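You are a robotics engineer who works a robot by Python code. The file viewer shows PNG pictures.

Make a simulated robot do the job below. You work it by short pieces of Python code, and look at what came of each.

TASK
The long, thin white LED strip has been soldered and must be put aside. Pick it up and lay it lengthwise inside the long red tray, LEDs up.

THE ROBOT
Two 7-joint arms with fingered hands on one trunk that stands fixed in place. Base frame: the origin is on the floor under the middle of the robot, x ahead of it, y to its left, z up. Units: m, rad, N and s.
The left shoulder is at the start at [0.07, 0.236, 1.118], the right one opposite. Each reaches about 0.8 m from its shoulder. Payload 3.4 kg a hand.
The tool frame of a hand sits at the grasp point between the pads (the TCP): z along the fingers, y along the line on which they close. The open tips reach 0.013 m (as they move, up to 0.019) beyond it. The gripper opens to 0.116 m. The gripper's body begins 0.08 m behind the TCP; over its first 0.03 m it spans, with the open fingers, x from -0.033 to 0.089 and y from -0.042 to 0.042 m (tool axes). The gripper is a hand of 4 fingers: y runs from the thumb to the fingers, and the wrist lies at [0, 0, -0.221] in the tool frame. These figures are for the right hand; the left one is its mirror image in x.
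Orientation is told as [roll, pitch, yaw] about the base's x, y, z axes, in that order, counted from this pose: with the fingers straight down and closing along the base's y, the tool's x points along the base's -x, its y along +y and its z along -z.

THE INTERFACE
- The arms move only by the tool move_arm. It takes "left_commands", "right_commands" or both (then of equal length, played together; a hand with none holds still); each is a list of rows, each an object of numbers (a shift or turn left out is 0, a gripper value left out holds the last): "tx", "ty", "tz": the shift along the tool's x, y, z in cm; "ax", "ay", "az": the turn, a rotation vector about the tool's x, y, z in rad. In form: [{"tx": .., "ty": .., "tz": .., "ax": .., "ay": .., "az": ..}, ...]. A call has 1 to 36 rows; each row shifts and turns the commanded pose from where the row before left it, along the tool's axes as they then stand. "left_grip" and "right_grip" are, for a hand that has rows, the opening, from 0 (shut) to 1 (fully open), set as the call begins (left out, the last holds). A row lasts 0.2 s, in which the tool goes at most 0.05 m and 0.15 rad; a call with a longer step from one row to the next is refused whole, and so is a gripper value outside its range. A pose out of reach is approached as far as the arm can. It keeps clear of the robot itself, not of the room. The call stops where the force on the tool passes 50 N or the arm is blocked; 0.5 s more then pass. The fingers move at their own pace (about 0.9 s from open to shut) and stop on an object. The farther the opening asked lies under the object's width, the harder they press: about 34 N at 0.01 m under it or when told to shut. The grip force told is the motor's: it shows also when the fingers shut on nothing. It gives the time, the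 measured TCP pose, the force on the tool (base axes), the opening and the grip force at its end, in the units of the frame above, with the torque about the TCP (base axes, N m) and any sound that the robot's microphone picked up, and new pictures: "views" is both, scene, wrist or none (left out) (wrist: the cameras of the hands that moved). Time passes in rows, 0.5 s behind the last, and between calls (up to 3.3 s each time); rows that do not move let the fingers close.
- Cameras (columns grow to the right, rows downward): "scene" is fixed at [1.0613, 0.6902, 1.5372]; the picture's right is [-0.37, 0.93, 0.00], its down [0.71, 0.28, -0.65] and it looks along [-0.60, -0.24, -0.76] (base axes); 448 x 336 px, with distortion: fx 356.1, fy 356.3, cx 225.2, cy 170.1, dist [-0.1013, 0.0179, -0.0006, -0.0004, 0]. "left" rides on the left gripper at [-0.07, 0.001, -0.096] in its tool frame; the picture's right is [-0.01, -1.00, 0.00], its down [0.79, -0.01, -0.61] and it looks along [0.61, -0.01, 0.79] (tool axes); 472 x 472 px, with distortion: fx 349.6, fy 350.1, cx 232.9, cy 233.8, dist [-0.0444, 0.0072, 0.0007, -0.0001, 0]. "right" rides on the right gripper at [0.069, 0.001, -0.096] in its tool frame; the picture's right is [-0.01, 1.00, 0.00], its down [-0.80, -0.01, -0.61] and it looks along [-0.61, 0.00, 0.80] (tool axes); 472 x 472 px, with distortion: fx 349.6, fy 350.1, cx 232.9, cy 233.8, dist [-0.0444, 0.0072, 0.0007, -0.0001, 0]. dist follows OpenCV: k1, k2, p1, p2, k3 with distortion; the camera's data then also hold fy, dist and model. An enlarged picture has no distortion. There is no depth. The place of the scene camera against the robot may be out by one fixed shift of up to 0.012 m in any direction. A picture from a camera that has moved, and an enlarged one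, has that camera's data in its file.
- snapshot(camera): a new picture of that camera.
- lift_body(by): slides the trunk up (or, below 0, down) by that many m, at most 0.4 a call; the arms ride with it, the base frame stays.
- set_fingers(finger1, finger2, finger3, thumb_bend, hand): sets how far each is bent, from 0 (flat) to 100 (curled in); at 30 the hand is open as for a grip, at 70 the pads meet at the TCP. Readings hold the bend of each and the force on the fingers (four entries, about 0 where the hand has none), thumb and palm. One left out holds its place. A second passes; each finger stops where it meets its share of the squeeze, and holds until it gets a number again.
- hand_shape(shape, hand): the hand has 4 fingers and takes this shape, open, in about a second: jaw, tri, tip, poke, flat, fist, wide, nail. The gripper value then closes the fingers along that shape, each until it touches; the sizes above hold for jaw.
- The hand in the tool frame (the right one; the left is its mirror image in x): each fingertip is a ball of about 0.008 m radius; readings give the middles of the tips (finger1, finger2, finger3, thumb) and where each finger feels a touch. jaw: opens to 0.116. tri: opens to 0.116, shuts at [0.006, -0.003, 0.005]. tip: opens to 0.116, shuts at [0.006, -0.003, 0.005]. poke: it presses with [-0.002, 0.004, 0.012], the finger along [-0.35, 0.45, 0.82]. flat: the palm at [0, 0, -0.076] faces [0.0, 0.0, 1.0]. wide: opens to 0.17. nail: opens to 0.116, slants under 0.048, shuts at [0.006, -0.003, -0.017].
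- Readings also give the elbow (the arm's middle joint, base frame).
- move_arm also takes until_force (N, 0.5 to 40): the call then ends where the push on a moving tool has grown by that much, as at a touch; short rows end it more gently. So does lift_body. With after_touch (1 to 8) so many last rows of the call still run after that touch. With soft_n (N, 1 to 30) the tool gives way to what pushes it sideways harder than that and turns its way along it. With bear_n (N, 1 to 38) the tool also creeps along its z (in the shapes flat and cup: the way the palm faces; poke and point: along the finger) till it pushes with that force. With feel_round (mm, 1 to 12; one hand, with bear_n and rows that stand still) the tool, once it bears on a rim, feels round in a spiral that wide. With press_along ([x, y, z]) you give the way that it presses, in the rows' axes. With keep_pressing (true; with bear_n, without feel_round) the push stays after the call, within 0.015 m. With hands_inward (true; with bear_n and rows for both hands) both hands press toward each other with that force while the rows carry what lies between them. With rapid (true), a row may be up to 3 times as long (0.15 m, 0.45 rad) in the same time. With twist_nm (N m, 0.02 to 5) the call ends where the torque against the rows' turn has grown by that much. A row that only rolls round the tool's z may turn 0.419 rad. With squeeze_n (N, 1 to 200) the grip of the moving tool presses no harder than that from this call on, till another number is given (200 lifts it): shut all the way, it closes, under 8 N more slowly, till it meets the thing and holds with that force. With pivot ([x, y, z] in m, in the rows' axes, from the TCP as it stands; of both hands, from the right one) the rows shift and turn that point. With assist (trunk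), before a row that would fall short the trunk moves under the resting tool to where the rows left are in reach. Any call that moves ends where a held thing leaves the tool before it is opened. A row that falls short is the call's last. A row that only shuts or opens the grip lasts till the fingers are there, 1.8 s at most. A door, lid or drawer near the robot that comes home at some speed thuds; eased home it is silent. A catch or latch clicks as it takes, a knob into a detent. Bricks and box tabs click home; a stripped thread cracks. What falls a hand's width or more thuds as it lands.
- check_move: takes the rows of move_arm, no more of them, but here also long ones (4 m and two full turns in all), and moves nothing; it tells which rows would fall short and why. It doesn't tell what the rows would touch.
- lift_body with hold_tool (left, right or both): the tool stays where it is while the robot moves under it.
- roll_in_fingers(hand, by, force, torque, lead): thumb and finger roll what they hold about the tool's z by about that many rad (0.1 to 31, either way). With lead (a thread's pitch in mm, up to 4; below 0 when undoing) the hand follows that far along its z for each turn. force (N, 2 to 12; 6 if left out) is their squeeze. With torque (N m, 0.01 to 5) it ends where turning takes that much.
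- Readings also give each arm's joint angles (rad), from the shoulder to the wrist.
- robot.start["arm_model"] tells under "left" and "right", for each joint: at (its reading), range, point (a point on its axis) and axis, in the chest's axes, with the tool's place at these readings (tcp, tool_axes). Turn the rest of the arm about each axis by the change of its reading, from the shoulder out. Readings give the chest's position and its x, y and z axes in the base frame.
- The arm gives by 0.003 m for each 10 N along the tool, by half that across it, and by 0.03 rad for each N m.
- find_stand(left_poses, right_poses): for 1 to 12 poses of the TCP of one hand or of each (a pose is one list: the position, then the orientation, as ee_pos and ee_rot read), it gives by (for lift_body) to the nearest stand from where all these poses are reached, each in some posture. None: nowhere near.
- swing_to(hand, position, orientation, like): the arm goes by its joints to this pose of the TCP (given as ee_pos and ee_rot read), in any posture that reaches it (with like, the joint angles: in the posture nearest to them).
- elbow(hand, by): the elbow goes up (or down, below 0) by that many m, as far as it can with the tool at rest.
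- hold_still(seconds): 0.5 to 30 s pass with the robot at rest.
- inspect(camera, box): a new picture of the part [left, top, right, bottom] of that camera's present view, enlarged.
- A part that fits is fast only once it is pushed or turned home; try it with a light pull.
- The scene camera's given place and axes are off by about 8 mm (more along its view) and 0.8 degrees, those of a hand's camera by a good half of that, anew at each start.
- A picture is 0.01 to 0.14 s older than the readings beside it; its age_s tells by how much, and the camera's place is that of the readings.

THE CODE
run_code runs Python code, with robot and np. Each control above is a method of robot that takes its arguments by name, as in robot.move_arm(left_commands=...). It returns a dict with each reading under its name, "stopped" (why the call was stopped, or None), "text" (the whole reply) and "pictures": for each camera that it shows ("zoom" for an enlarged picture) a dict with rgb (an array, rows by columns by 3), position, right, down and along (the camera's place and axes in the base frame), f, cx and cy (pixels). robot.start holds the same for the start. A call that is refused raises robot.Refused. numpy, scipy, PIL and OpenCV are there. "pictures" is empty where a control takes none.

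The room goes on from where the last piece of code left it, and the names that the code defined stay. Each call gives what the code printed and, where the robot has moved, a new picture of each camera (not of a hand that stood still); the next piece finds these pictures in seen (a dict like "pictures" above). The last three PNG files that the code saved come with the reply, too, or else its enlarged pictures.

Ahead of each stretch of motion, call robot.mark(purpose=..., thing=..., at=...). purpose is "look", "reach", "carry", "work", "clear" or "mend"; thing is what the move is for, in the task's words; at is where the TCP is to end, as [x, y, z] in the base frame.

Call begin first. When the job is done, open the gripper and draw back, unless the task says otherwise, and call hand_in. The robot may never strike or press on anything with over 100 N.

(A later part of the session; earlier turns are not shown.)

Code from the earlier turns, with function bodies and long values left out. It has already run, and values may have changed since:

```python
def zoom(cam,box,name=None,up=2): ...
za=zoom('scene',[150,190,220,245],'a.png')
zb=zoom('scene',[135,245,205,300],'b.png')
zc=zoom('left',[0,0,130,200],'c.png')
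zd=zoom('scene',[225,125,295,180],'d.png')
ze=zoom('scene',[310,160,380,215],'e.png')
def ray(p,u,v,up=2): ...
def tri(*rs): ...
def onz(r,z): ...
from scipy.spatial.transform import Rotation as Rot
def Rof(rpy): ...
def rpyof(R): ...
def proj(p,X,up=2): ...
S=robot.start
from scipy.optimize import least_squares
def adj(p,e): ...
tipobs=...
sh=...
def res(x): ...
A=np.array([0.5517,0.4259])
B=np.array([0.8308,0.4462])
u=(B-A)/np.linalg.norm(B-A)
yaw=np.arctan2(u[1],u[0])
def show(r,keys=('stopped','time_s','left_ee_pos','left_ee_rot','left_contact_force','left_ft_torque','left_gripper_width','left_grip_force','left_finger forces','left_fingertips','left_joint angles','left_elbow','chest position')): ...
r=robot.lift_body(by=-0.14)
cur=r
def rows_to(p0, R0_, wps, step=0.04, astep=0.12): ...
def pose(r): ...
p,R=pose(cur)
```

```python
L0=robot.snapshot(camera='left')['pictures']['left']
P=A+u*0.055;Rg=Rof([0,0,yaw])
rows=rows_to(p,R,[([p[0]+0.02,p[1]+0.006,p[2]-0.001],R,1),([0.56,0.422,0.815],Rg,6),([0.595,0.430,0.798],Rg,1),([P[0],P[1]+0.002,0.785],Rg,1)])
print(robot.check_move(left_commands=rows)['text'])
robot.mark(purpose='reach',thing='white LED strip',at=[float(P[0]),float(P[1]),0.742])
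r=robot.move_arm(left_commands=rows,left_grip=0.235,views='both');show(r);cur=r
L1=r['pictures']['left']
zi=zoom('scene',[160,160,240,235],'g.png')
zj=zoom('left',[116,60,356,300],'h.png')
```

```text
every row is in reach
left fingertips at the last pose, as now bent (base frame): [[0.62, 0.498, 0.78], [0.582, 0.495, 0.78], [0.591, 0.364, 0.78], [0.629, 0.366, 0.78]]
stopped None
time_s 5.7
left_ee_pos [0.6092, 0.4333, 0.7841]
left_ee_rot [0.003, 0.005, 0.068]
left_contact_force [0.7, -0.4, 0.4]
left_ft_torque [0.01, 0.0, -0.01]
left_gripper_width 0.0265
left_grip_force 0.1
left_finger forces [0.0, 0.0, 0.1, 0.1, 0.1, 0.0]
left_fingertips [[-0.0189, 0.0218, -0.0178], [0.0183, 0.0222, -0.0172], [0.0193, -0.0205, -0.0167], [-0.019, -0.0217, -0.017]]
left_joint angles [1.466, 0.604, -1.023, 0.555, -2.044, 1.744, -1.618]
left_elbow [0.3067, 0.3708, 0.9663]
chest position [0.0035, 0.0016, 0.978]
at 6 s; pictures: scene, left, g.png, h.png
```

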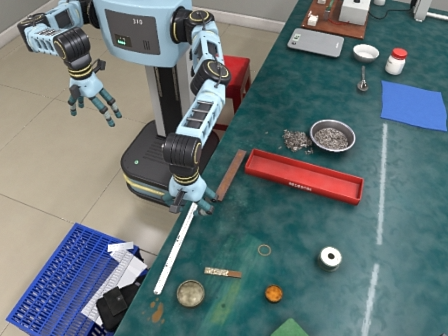

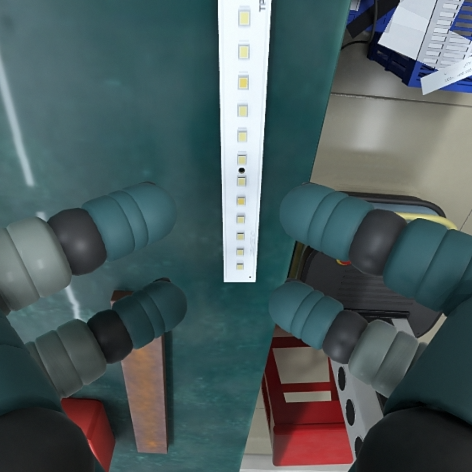

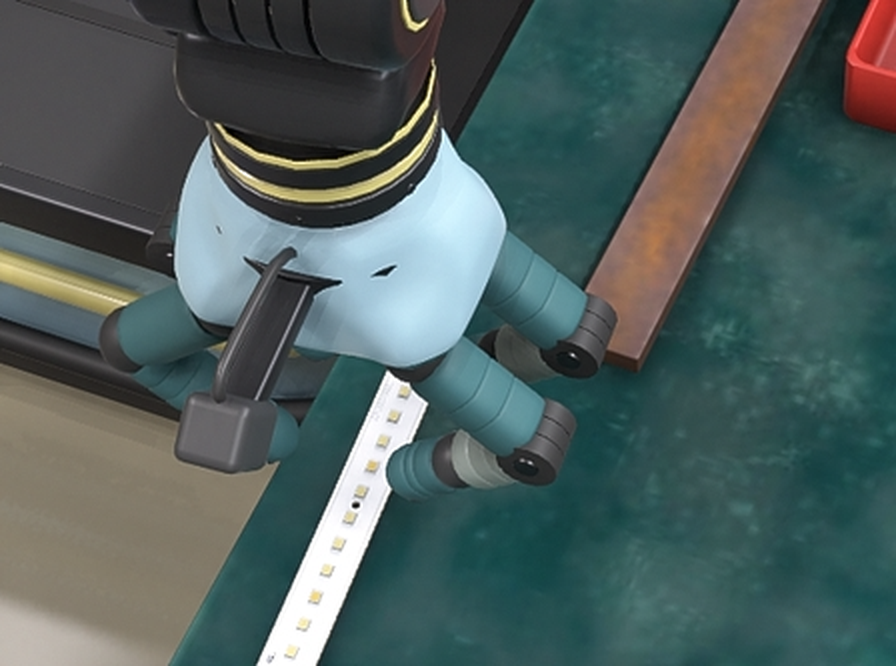

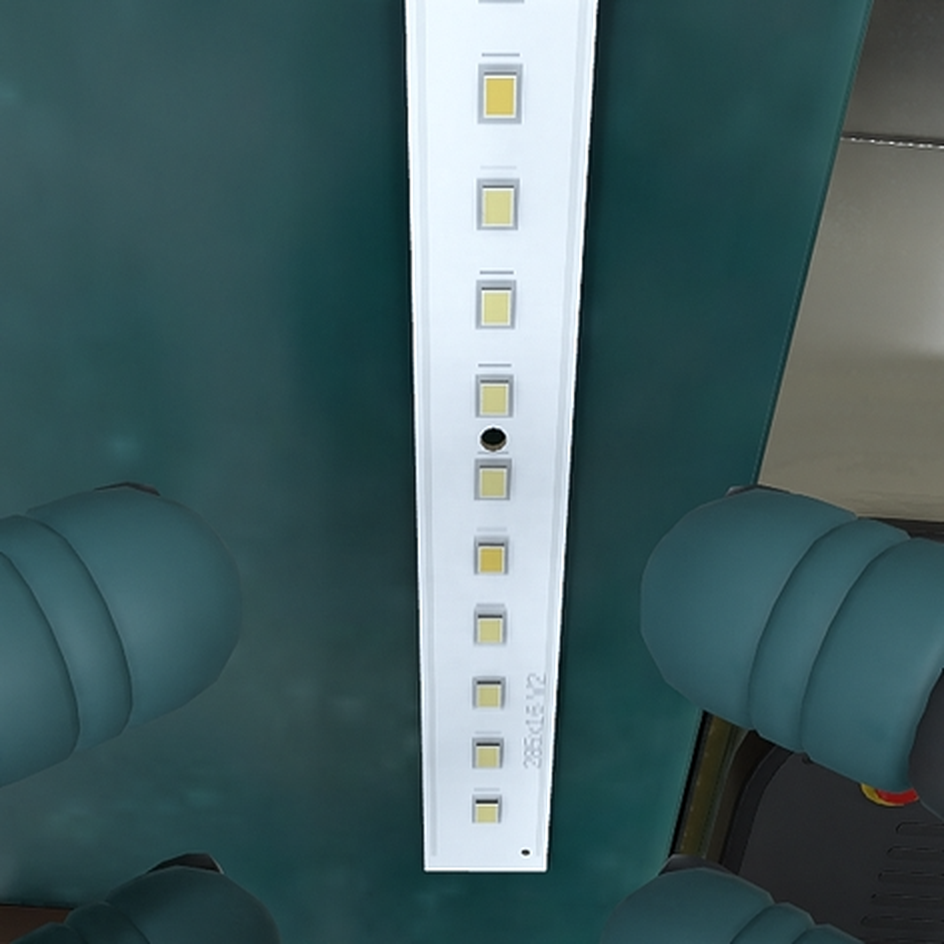

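```python
p,R=pose(cur)
def toolray(z,uu,vv,up,p,R):
    o,d=ray(z,uu,vv,up);return R.T@(o-p),R.T@d
def onx(rr,x): o,d=rr;return o+d*(x-o[0])/d[0]
for n,uv,x_ in [('f1 tip',(147,211),-0.019),('f1 dip',(80,240),-0.019),('f1 mid',(22,262),-0.019),('th tip',(310,212),-0.019),('th dip',(378,241),-0.019),('f2 tip',(163,303),0.0185),('f2 dip',(112,335),.0185),('f2 mid',(58,360),.0185),('f3 tip',(293,305),.019),('f3 dip',(344,336),.019),('f3 mid',(395,363),.019)]:
    print(n,onx(toolray(L1,*uv,1,p,R),x_))
for zt_ in (0.748,0.7515,0.755):
    pts=[onz(ray(zj,*a),zt_) for a in [(424,871),(547,871),(405,0),(598,0),(493,439)]]
    print(zt_,np.array(pts),np.linalg.norm(pts[0]-pts[1]),np.linalg.norm(pts[2]-pts[3]))
zk=zoom('left',[60,150,230,370],'g.png');zm=zoom('left',[230,150,400,370],'h.png')
zn=zoom('left',[180,0,310,130],'i.png')
```

```text
f1 tip [-0.019   0.0215 -0.0229]
f1 dip [-0.019   0.0344 -0.0349]
f1 mid [-0.019   0.0441 -0.0425]
th tip [-0.019  -0.0198 -0.0227]
th dip [-0.019  -0.0334 -0.0344]
f2 tip [ 0.0185  0.022  -0.0201]
f2 dip [ 0.0185  0.0352 -0.0328]
f2 mid [ 0.0185  0.0481 -0.0414]
f3 tip [ 0.019  -0.0202 -0.0201]
f3 dip [ 0.019  -0.034  -0.0322]
f3 mid [ 0.019  -0.0462 -0.0414]
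0.748 [[0.5436 0.4328 0.748 ]
 [0.545  0.4159 0.748 ]
 [0.6523 0.4412 0.748 ]
 [0.6536 0.4241 0.748 ]
 [0.6099 0.4294 0.748 ]] 0.01695065363697389 0.017130202808762988
0.7515 [[0.5471 0.4329 0.7515]
 [0.5485 0.4165 0.7515]
 [0.6529 0.4411 0.7515]
 [0.6542 0.4245 0.7515]
 [0.6117 0.4297 0.7515]] 0.016502223646577798 0.016677022840277222
0.755 [[0.5507 0.4331 0.755 ]
 [0.552  0.4171 0.755 ]
 [0.6536 0.441  0.755 ]
 [0.6549 0.4249 0.755 ]
 [0.6135 0.4299 0.755 ]] 0.016053793656181668 0.01622384287179141
at 6 s; pictures: g.png, h.png, i.png
```

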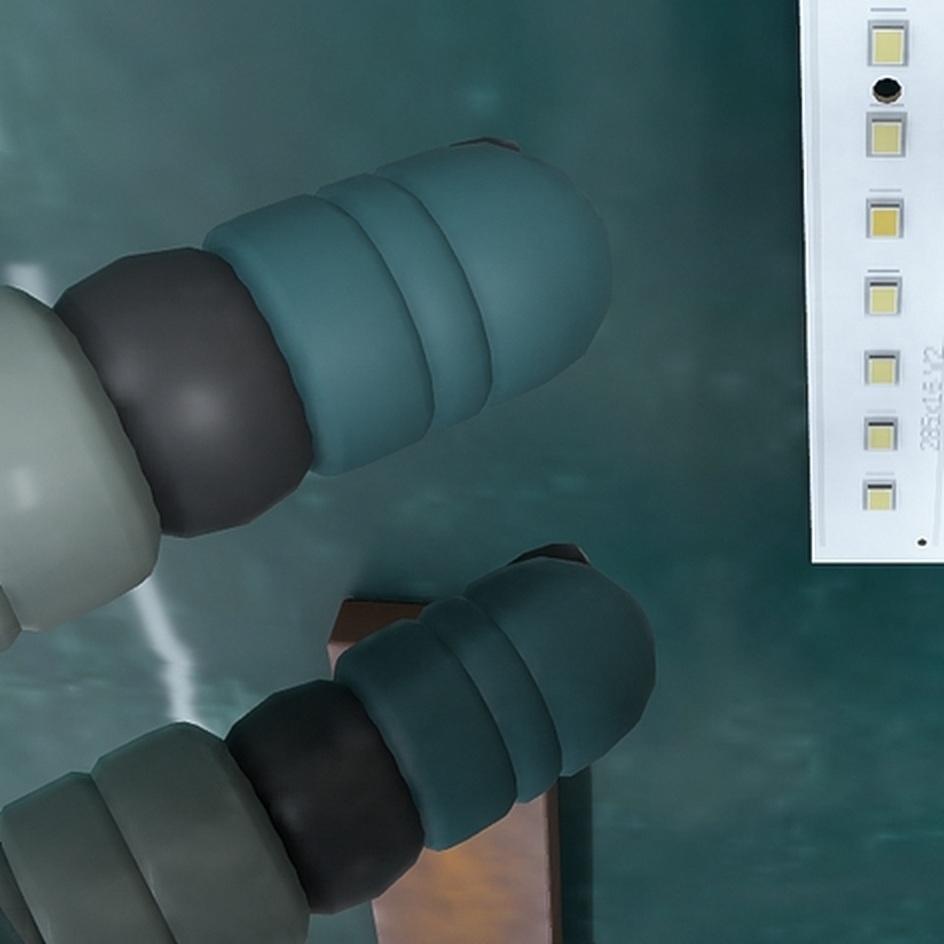

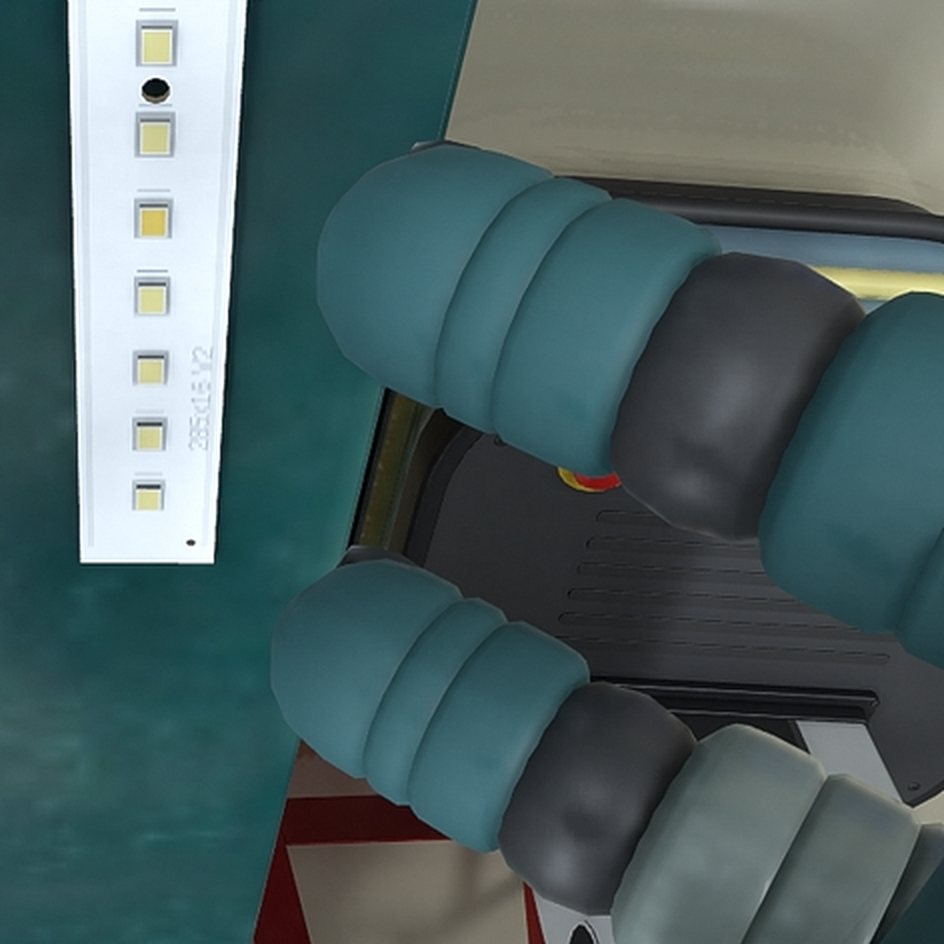

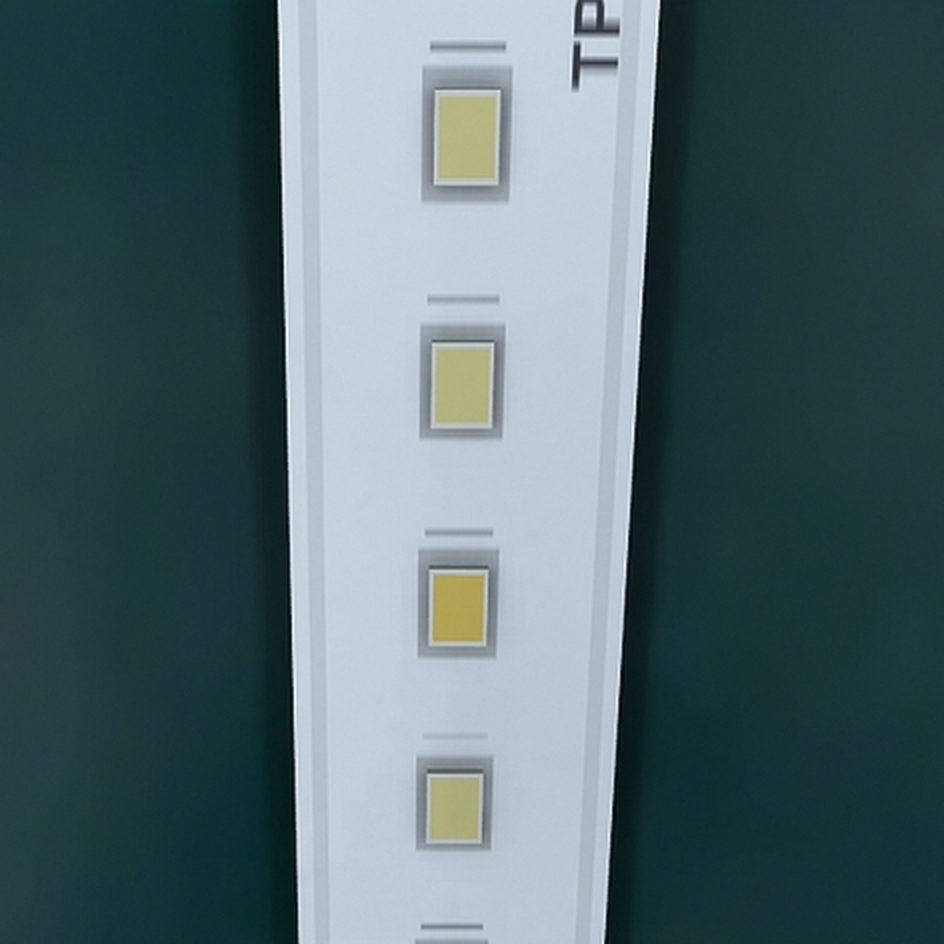

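```python
yaw=0.074
Rg=Rof([0,0,yaw])
G=np.array([0.610,0.4293,0.751])
rows=rows_to(p,R,[([G[0],G[1],0.768],Rg,1),([G[0],G[1],0.757],Rg,1),(G,Rg,1)])
print(robot.check_move(left_commands=rows)['text'])
r=robot.move_arm(left_commands=rows,views='both');show(r);cur=r
L2=r['pictures']['left']
zi2=zoom('scene',[160,175,230,230],'g.png')
zj2=zoom('left',[116,100,356,340],'h.png')
```

```text
every row is in reach
left fingertips at the last pose, as now bent (base frame): [[0.624, 0.45, 0.769], [0.586, 0.447, 0.769], [0.589, 0.405, 0.769], [0.627, 0.406, 0.769]]
stopped None
time_s 7.6
left_ee_pos [0.6066, 0.4282, 0.7529]
left_ee_rot [0.001, -0.004, 0.077]
left_contact_force [0.0, 0.6, 0.5]
left_ft_torque [0.02, -0.02, 0.02]
left_gripper_width 0.0265
left_grip_force 0.1
left_finger forces [0.0, 0.1, 0.1, 0.0, 0.1, 0.0]
left_fingertips [[-0.0189, 0.0218, -0.0178], [0.0183, 0.0222, -0.0172], [0.0193, -0.0205, -0.0167], [-0.019, -0.0217, -0.017]]
left_joint angles [1.379, 0.639, -1.014, 0.644, -2.019, 1.693, -1.562]
left_elbow [0.3055, 0.3802, 0.9476]
chest position [0.0034, 0.0017, 0.978]
at 8 s; pictures: scene, left, g.png, h.png
```

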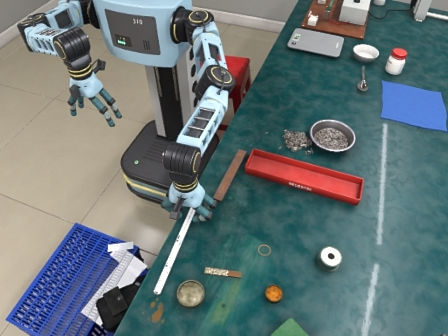

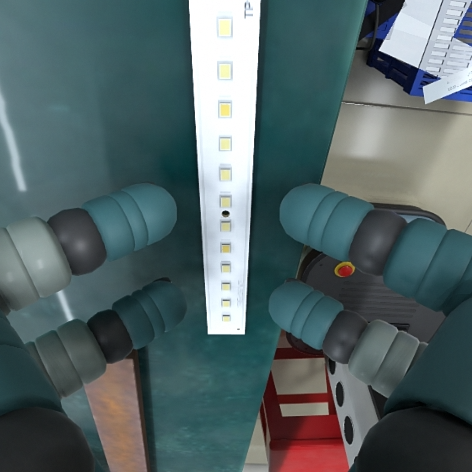

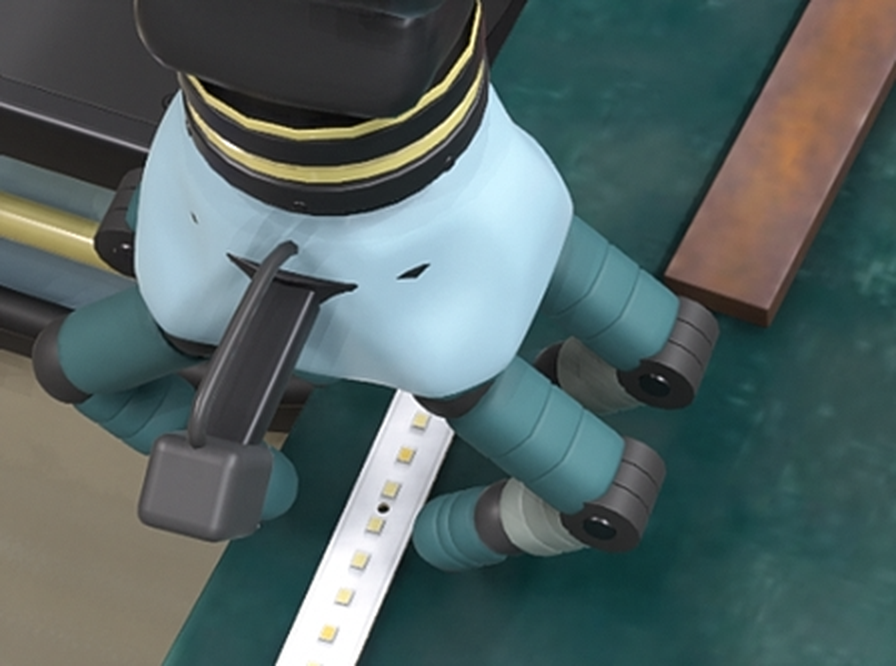

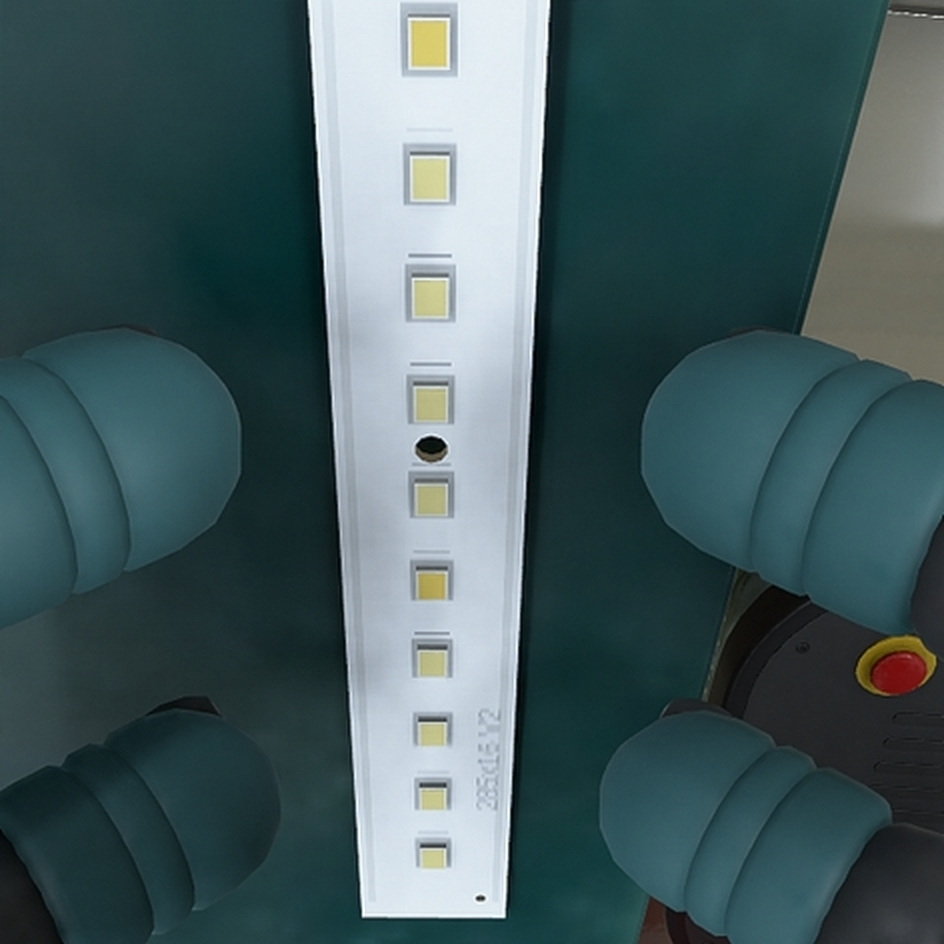

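```python
print(tri(ray(zj,493,439),ray(zj2,431,448)),tri(ray(zj,424,871),ray(zj2,361,917)))
r=robot.move_arm(left_commands=[dict(ty=0.08),{},{},{},{}],bear_n=3,views='both');print(r['text']);cur=r
zj3=zoom('left',[116,100,356,340],'h.png')
```

```text
(array([0.6172, 0.4303, 0.7623]), [np.float64(5.0421796103538266e-05), np.float64(5.042179610353382e-05)]) (array([0.5534, 0.4332, 0.7577]), [np.float64(1.6863811491799248e-06), np.float64(1.686381149219982e-06)])
time_s: 9.1
left_ee_pos: [0.6066, 0.4276, 0.7465]
left_ee_rot: [0.001, -0.004, 0.077]
left_contact_force: [0.3, 0.8, 0.1]
left_mean force: [-0.03, 0.28, -0.2]
left_ft_torque: [-0.02, 0.02, -0.06]
left_gripper_width: 0.0265
left_grip_force: 0.1
left_shape: nail
left_bend: [65.0, 65.0, 65.0, 48.0]
left_finger forces: [0.0, 0.0, 0.0, 0.0, 0.0, 0.0]
left_fingertips: [[-0.0189, 0.0218, -0.0178], [0.0183, 0.0222, -0.0172], [0.0193, -0.0205, -0.0167], [-0.019, -0.0217, -0.017]]
left_joint angles: [1.37, 0.639, -1.016, 0.642, -2.018, 1.684, -1.564]
left_elbow: [0.3006, 0.3803, 0.9442]
right_ee_pos: [0.4687, 0.0759, 0.8876]
right_ee_rot: [-0.001, 0.001, 0.001]
right_contact_force: [0.7, 0.5, 0.5]
right_mean force: [-0.11, 0.04, -0.06]
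right_ft_torque: [0.01, 0.01, 0.03]
right_gripper_width: 0.116
right_grip_force: 0.0
right_shape: jaw
right_bend: [30.0, 30.0, 30.0, 30.0]
right_finger forces: [0.0, 0.1, 0.0, 0.0, 0.1, 0.0]
right_fingertips: [[0.0192, 0.0662, 0.0048], [-0.0189, 0.0662, 0.0053], [-0.0189, -0.0663, 0.0052], [0.0188, -0.0663, 0.0048]]
right_joint angles: [1.728, -0.068, -1.332, 1.122, -1.527, 1.843, 2.786]
right_elbow: [0.3383, -0.1894, 1.0276]
left joints allow a turn about the tool's z of: [1.396, -4.712]
trunk travel left (down, up): [-0.485, 0.455]
chest position: [0.0035, 0.0016, 0.978]
chest axes: [[1.0, 0.0, -0.0035], [0.0, 1.0, -0.0016], [0.0035, 0.0016, 1.0]]
at 9 s; pictures: scene, left, h.png
```

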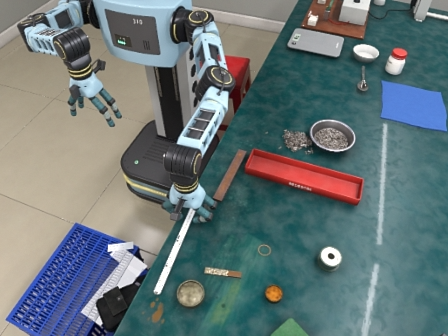

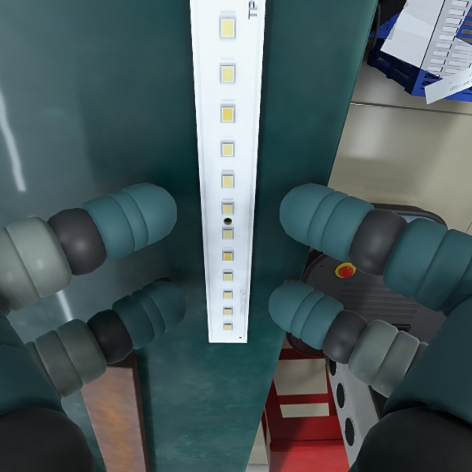

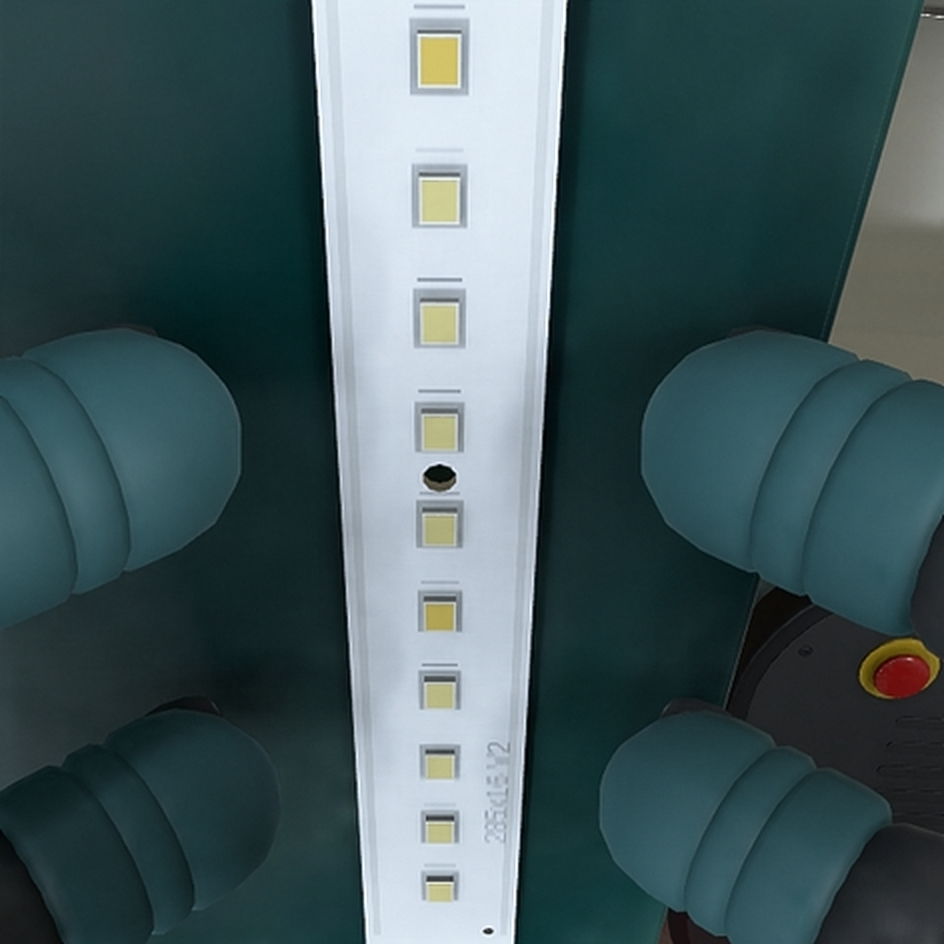

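```python
r=robot.move_arm(left_commands=[{} for _ in range(7)],bear_n=3,views='both');show(r);print(r['left_mean force']);cur=r
print([l for l in r['text'].split('\n') if 'touch' in l or 'press' in l])
zj4=zoom('left',[116,100,356,340],'h.png')
```

```text
stopped None
time_s 11.1
left_ee_pos [0.6066, 0.4288, 0.7421]
left_ee_rot [0.001, -0.005, 0.074]
left_contact_force [1.3, -0.1, 3.8]
left_ft_torque [0.02, 0.04, 0.01]
left_gripper_width 0.0267
left_grip_force 0.0
left_finger forces [1.0, 1.7, 1.2, 0.0, 0.0, 0.1]
left_fingertips [[-0.0189, 0.0218, -0.0178], [0.0183, 0.0222, -0.0172], [0.0188, -0.0217, -0.0173], [-0.0191, -0.021, -0.0164]]
left_joint angles [1.363, 0.637, -1.018, 0.635, -2.018, 1.672, -1.569]
left_elbow [0.3043, 0.3799, 0.9462]
chest position [0.003, 0.0013, 0.9781]
[0.36, -0.06, 1.34]
['left_touch: [[-0.0158, 0.0205, -0.0086], [0.0209, 0.0203, -0.0076], [0.0214, -0.0197, -0.0081], -]']
at 11 s; pictures: scene, left, h.png
```

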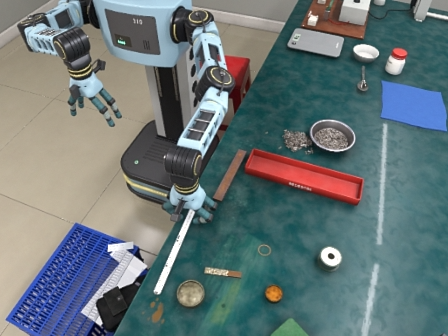

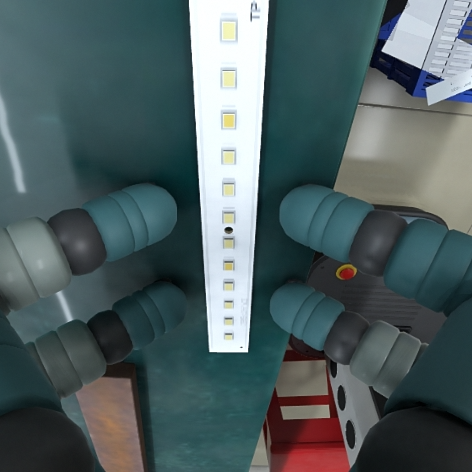

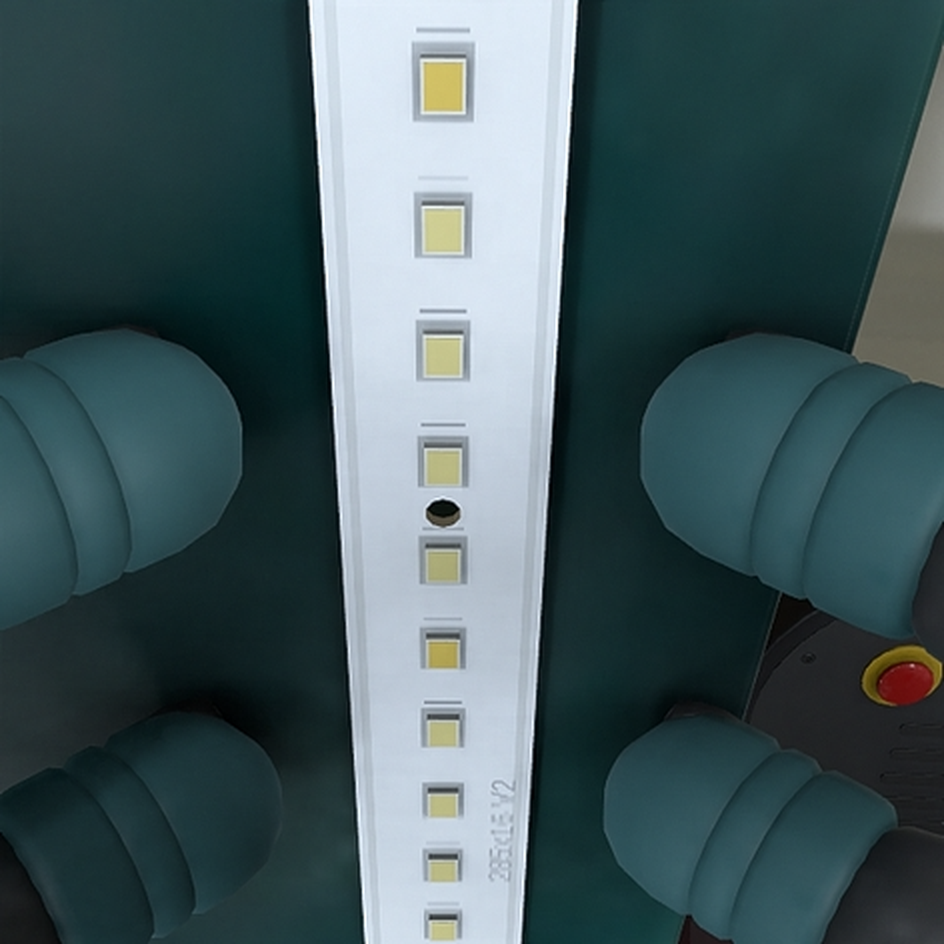

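```python
r=robot.move_arm(left_commands=[{} for _ in range(6)],left_grip=0,squeeze_n=6,bear_n=3,views='both');show(r);print(r['left_mean force']);cur=r
print([l for l in r['text'].split('\n') if 'touch' in l or 'press' in l or 'sound' in l])
zj5=zoom('left',[116,100,356,340],'h.png')
zi5=zoom('scene',[160,175,230,230],'g.png')
```

```text
stopped None
time_s 13.0
left_ee_pos [0.6065, 0.4283, 0.7424]
left_ee_rot [-0.001, -0.006, 0.076]
left_contact_force [0.3, -0.7, 2.8]
left_ft_torque [0.0, -0.01, -0.05]
left_gripper_width 0.0071
left_grip_force 6.2
left_finger forces [5.1, 5.3, 5.1, 0.1, 6.1, 0.0]
left_fingertips [[-0.0191, 0.013, -0.0179], [0.0192, 0.0119, -0.0183], [0.0187, -0.0111, -0.0178], [-0.0189, -0.0112, -0.0186]]
left_joint angles [1.361, 0.639, -1.016, 0.641, -2.018, 1.674, -1.566]
left_elbow [0.3039, 0.3789, 0.9456]
chest position [0.003, 0.0013, 0.978]
[0.02, -0.23, 3.68]
['left_touch: [[-0.0182, 0.008, -0.0099], [0.0192, 0.0079, -0.0097], [0.0183, -0.0076, -0.0095], [-0.0194, -0.0081, -0.0106]]']
at 13 s; pictures: scene, left, h.png, g.png
```

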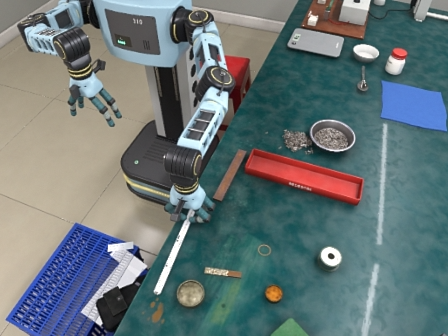

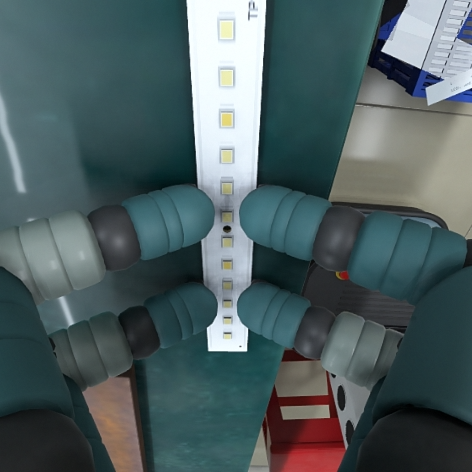

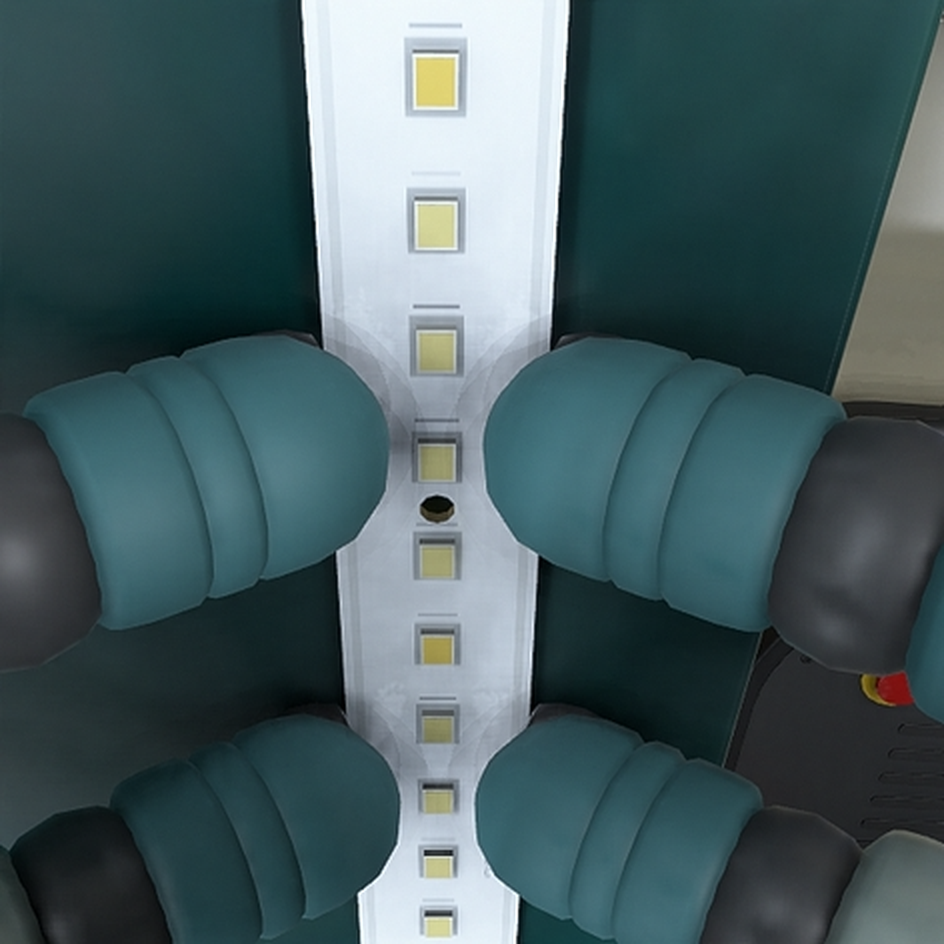

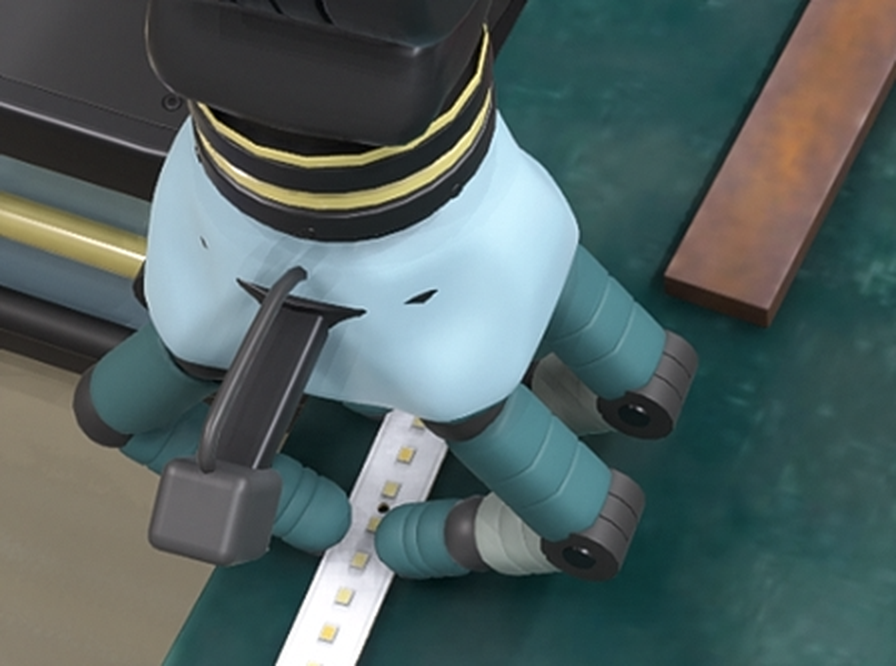

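```python
robot.mark(purpose='carry',thing='white LED strip',at=[0.377,0.595,0.76])
r=robot.move_arm(left_commands=[dict(tz=-0.5)]+[dict(tz=-0.8) for _ in range(5)],views='both');show(r);cur=r
print([l for l in r['text'].split('\n') if 'touch' in l or 'press' in l or 'sound' in l])
L6=r['pictures']['left']
zj6=zoom('left',[116,100,356,340],'h.png')
zi6=zoom('scene',[110,170,280,300],'g.png')
zb6=zoom('scene',[135,245,205,300],'b.png')
```

```text
stopped None
time_s 14.7
left_ee_pos [0.606, 0.428, 0.7862]
left_ee_rot [-0.001, -0.005, 0.078]
left_contact_force [-0.2, 0.3, -0.7]
left_ft_torque [0.02, 0.03, -0.02]
left_gripper_width 0.0069
left_grip_force 6.0
left_finger forces [4.6, 4.9, 4.9, 0.0, 4.6, 0.0]
left_fingertips [[-0.0187, 0.0104, -0.018], [0.0197, 0.0106, -0.0173], [0.0187, -0.0111, -0.0178], [-0.0189, -0.0112, -0.0186]]
left_joint angles [1.447, 0.639, -1.023, 0.641, -2.018, 1.756, -1.566]
left_elbow [0.3032, 0.3814, 0.9646]
chest position [0.0035, 0.0017, 0.978]
['left_touch: [[-0.0194, 0.0078, -0.0097], [0.0173, 0.0077, -0.0099], [0.0192, -0.0084, -0.0088], [-0.0193, -0.0077, -0.0097]]']
at 15 s; pictures: scene, left, h.png, g.png, b.png
```

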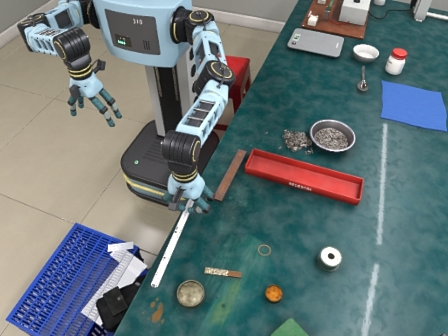

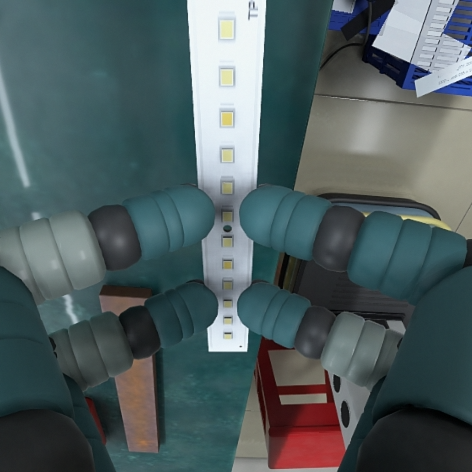

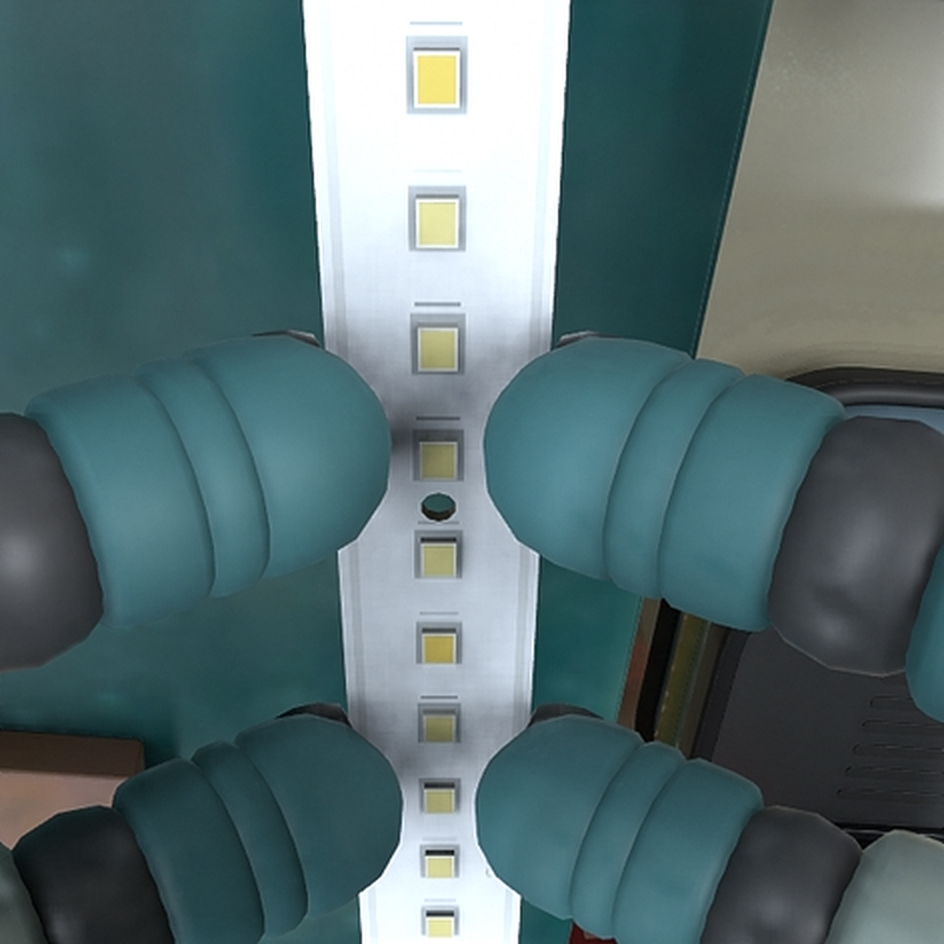

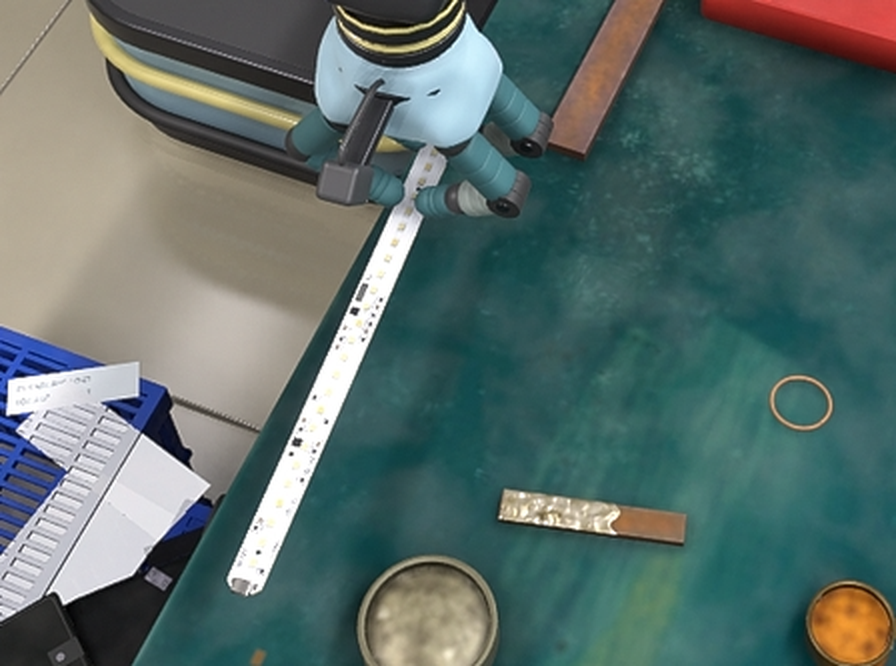

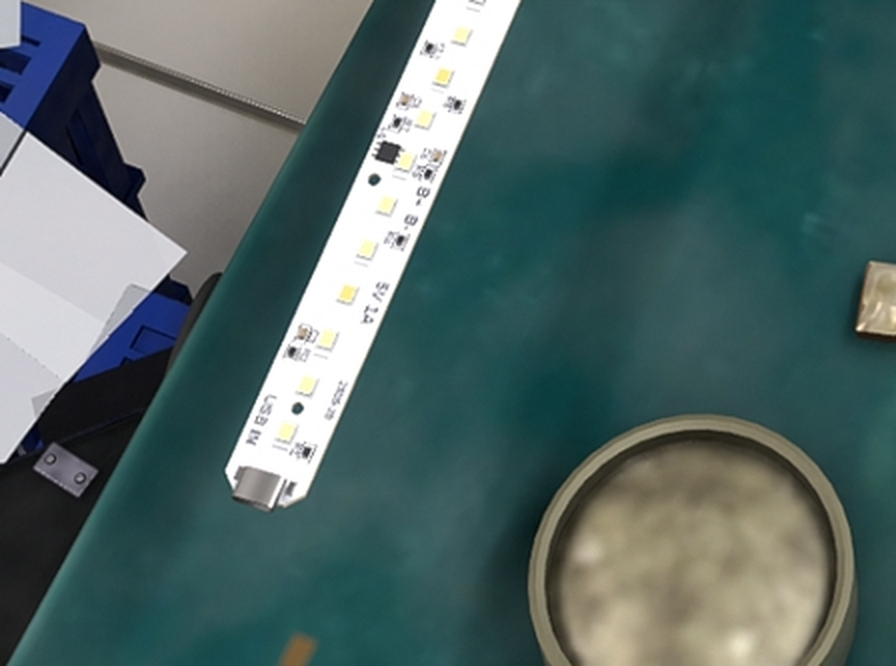

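```python
def hadj(pic,e,Rt):
    # hand-camera error given in the tool frame
    return adj(pic,np.r_[Rt@e[:3],Rt@e[3:]])
Rs=Rof(S['left_ee_rot']);R1=Rof([0.003,0.005,0.068]);R2=Rof([0.001,-0.004,0.077]);R4=Rof([0.001,-0.005,0.074]);p6,R6=pose(cur)
# points: list of (observations, height over table or None)
pts=[([('s',zd,a),(Rs,zc,b)],h) for a,b,h in sh]
pts+=[([('s',za,(568,94)),(R1,zj,(547,871)),(R2,zj2,(506,917))],0.0013),
      ([('s',za,(635,111)),(R1,zj,(424,871)),(R2,zj2,(361,917))],0.0013),
      ([('s',za,(504,326)),(R1,zj,(493,439)),(R2,zj2,(431,448)),(R4,zj4,(443,512))],0.0013),
      ([('s',za,(449,450)),(R1,zj,(500,96)),(R2,zj2,(429,43)),(R4,zj4,(443,85))],0.002)]
def cam(k,z,x): return adj(z,x[:6]) if isinstance(k,str) else hadj(z,x[6:12],k)
def res2(x):
    es,el=x[:6],x[6:12];P=x[12:].reshape(-1,3);r=[]
    r+=list(es[:3]/0.009)+list(es[3:]/0.009)+list(el[:3]/0.003)+list(el[3:]/0.005)
    for z,X,o in tipobs: r+=list((proj(adj(z,es),X)-o)/6)
    for X,(obs,h) in zip(P,pts):
        for k,z,o in obs:r+=list((proj(cam(k,z,x),X)-o)/(3 if isinstance(k,str) else 6))
        if h is not None:r.append((X[2]-0.750-h)/0.0007)
    r.append((np.linalg.norm(P[6]-P[7])-0.016)/0.0002)
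    return np.array(r)
x0=np.r_[np.zeros(12),np.concatenate([tri(*[ray(z,*o) for k,z,o in obs])[0] for obs,h in pts])]
s=least_squares(res2,x0);x=s.x;print(x[:12],x[12:].reshape(-1,3),s.cost)
ES=x[:6];EL=x[6:12];zt=0.75
E={}
for n,z,a in [('s1',za,(568,94)),('s2',za,(635,111)),('s3',zb,(256,558)),('s4',zb,(336,580)),('end',zb,(313,594)),('usb',zb,(284,596))]:
    E[n]=onz(ray(adj(z,ES),*a),zt+.0013);print(n,E[n],R4.T@(E[n]-[0.6065,0.4283,0.7424]))
for n,z,a in [('t1',zd,(370,290)),('t2',zd,(266,507)),('t3',ze,(670,226)),('t4',ze,(630,478))]:
    print(n,onz(ray(adj(z,ES),*a),zt+0.028))
for n,z,a in [('b2',zd,(264,582)),('b4',ze,(593,547))]:
    print(n,onz(ray(adj(z,ES),*a),zt))
for n,z,a in [('f1',zd,(371,368)),('f3',ze,(622,300))]:
    print(n,onz(ray(adj(z,ES),*a),zt+0.002))
sc=S['pictures']['scene']
for n,a,h in[('spool',(330,256),0.03),('tin',(190,292),0.02),('flux',(274,293),0.015),('bowl',(332,134),0.035)]:
    print(n,onz(ray(adj(sc,ES),*a,1),zt+h))
_=zoom('scene',[290,225,370,285],'g.png')
```

```text
[-0.0012  0.0133  0.0125 -0.0019  0.0021 -0.0093 -0.0018 -0.001   0.0038
 -0.0014  0.0057  0.0016] [[0.2329 0.5268 0.7521]
 [0.2821 0.5855 0.752 ]
 [0.3381 0.4699 0.7571]
 [0.3387 0.4952 0.7574]
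 [0.3414 0.5178 0.7785]
 [0.303  0.4974 0.7501]
 [0.5517 0.4167 0.7512]
 [0.5503 0.4326 0.7512]
 [0.614  0.4296 0.7514]
 [0.6473 0.4321 0.7521]] 11.095849218927462
s1 [0.5514 0.4167 0.7513] [ 0.0557 -0.0074 -0.0092]
s2 [0.5503 0.4331 0.7513] [ 0.0556  0.009  -0.0092]
s3 [0.83   0.437  0.7513] [-0.2236 -0.0078 -0.0078]
s4 [0.8283 0.4537 0.7513] [-0.2231  0.0089 -0.0078]
end [0.8324 0.4508 0.7513] [-0.2269  0.0057 -0.0078]
usb [0.8347 0.4457 0.7513] [-0.2289  0.0005 -0.0078]
t1 [0.3401 0.5172 0.778 ]
t2 [0.4168 0.5163 0.778 ]
t3 [0.3386 0.8441 0.778 ]
t4 [0.4161 0.8445 0.778 ]
b2 [0.4164 0.5168 0.75  ]
b4 [0.4155 0.8442 0.75  ]
f1 [0.3417 0.5196 0.752 ]
f3 [0.3417 0.8409 0.752 ]
spool [0.6114 0.7977 0.78  ]
tin [0.8063 0.5203 0.77  ]
flux [0.739  0.6974 0.765 ]
bowl [0.1974 0.7275 0.785 ]
at 15 s; pictures: g.png
```

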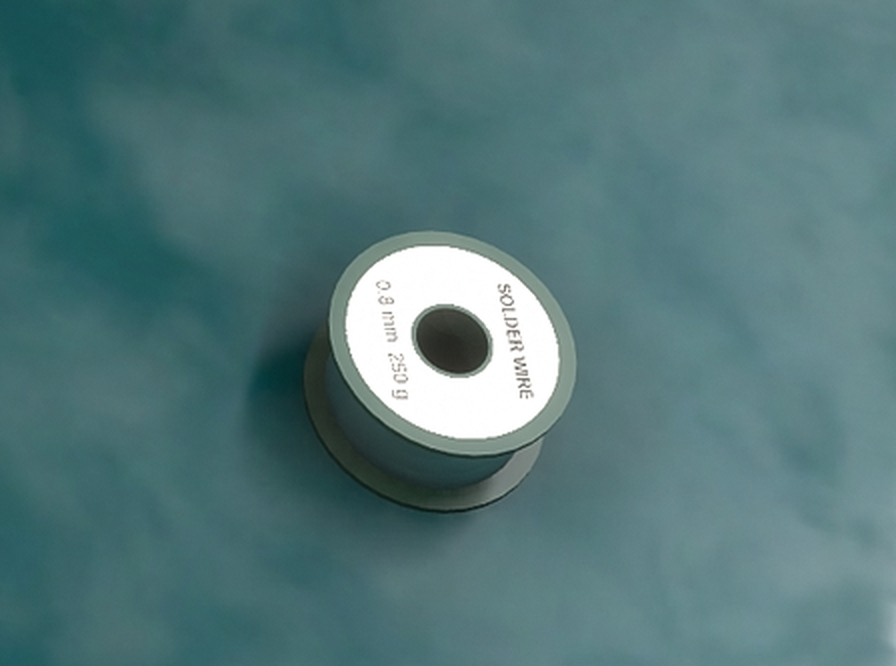

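```python
p,R=pose(cur)
T=np.array([0.378,0.594,0.785]);yawT=np.radians(90.2)
N=15;wps=[]
v=np.array([0.35,0.7]+[1]*(N-4)+[0.7,0.35]);f=np.cumsum(v)/v.sum()
for i,a in enumerate(f):
    q=p+(T-p)*a;q[2]+=0.032*np.sin(np.pi*(i+1)/N)**0.8 if i<N-1 else 0
    wps.append((q,Rof([-0.001*(1-a),-0.005*(1-a),0.078+(yawT-0.078)*a]),1))
rows=rows_to(p,R,wps)
c=robot.check_move(left_commands=rows);print(c['text'])
if 'every row is in reach' in c['text']:
    robot.mark(purpose='carry',thing='white LED strip',at=[0.378,0.594,0.755])
    r=robot.move_arm(left_commands=rows,views='both');show(r);cur=r
    print([l for l in r['text'].split('\n') if 'touch' in l or 'press' in l or 'sound' in l])
    L7=r['pictures']['left']
    zj7=zoom('left',[0,0,472,472],'h.png')
    zi7=zoom('scene',[235,110,375,215],'g.png')
```

```text
every row is in reach
left fingertips at the last pose, as now bent (base frame): [[0.368, 0.614, 0.803], [0.368, 0.576, 0.803], [0.39, 0.576, 0.803], [0.39, 0.614, 0.803]]
stopped None
time_s 19.1
left_ee_pos [0.3803, 0.5943, 0.7845]
left_ee_rot [0.002, -0.003, 1.567]
left_contact_force [-0.2, 0.2, 0.6]
left_ft_torque [0.01, -0.01, 0.03]
left_gripper_width 0.0068
left_grip_force 5.4
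left_finger forces [4.0, 4.5, 4.2, 0.0, 4.4, 0.0]
left_fingertips [[-0.0187, 0.0104, -0.018], [0.0197, 0.0106, -0.0173], [0.0187, -0.0111, -0.0178], [-0.0189, -0.0112, -0.0186]]
left_joint angles [0.951, 1.632, -0.897, 1.442, -1.546, 1.627, -0.182]
left_elbow [0.0867, 0.5104, 0.9885]
chest position [0.002, 0.0018, 0.978]
['left_touch: [[-0.0206, 0.0081, -0.0091], [0.0155, 0.0082, -0.0091], [0.0153, -0.0085, -0.0094], [-0.0188, -0.0079, -0.0098]]']
at 19 s; pictures: scene, left, h.png, g.png
```

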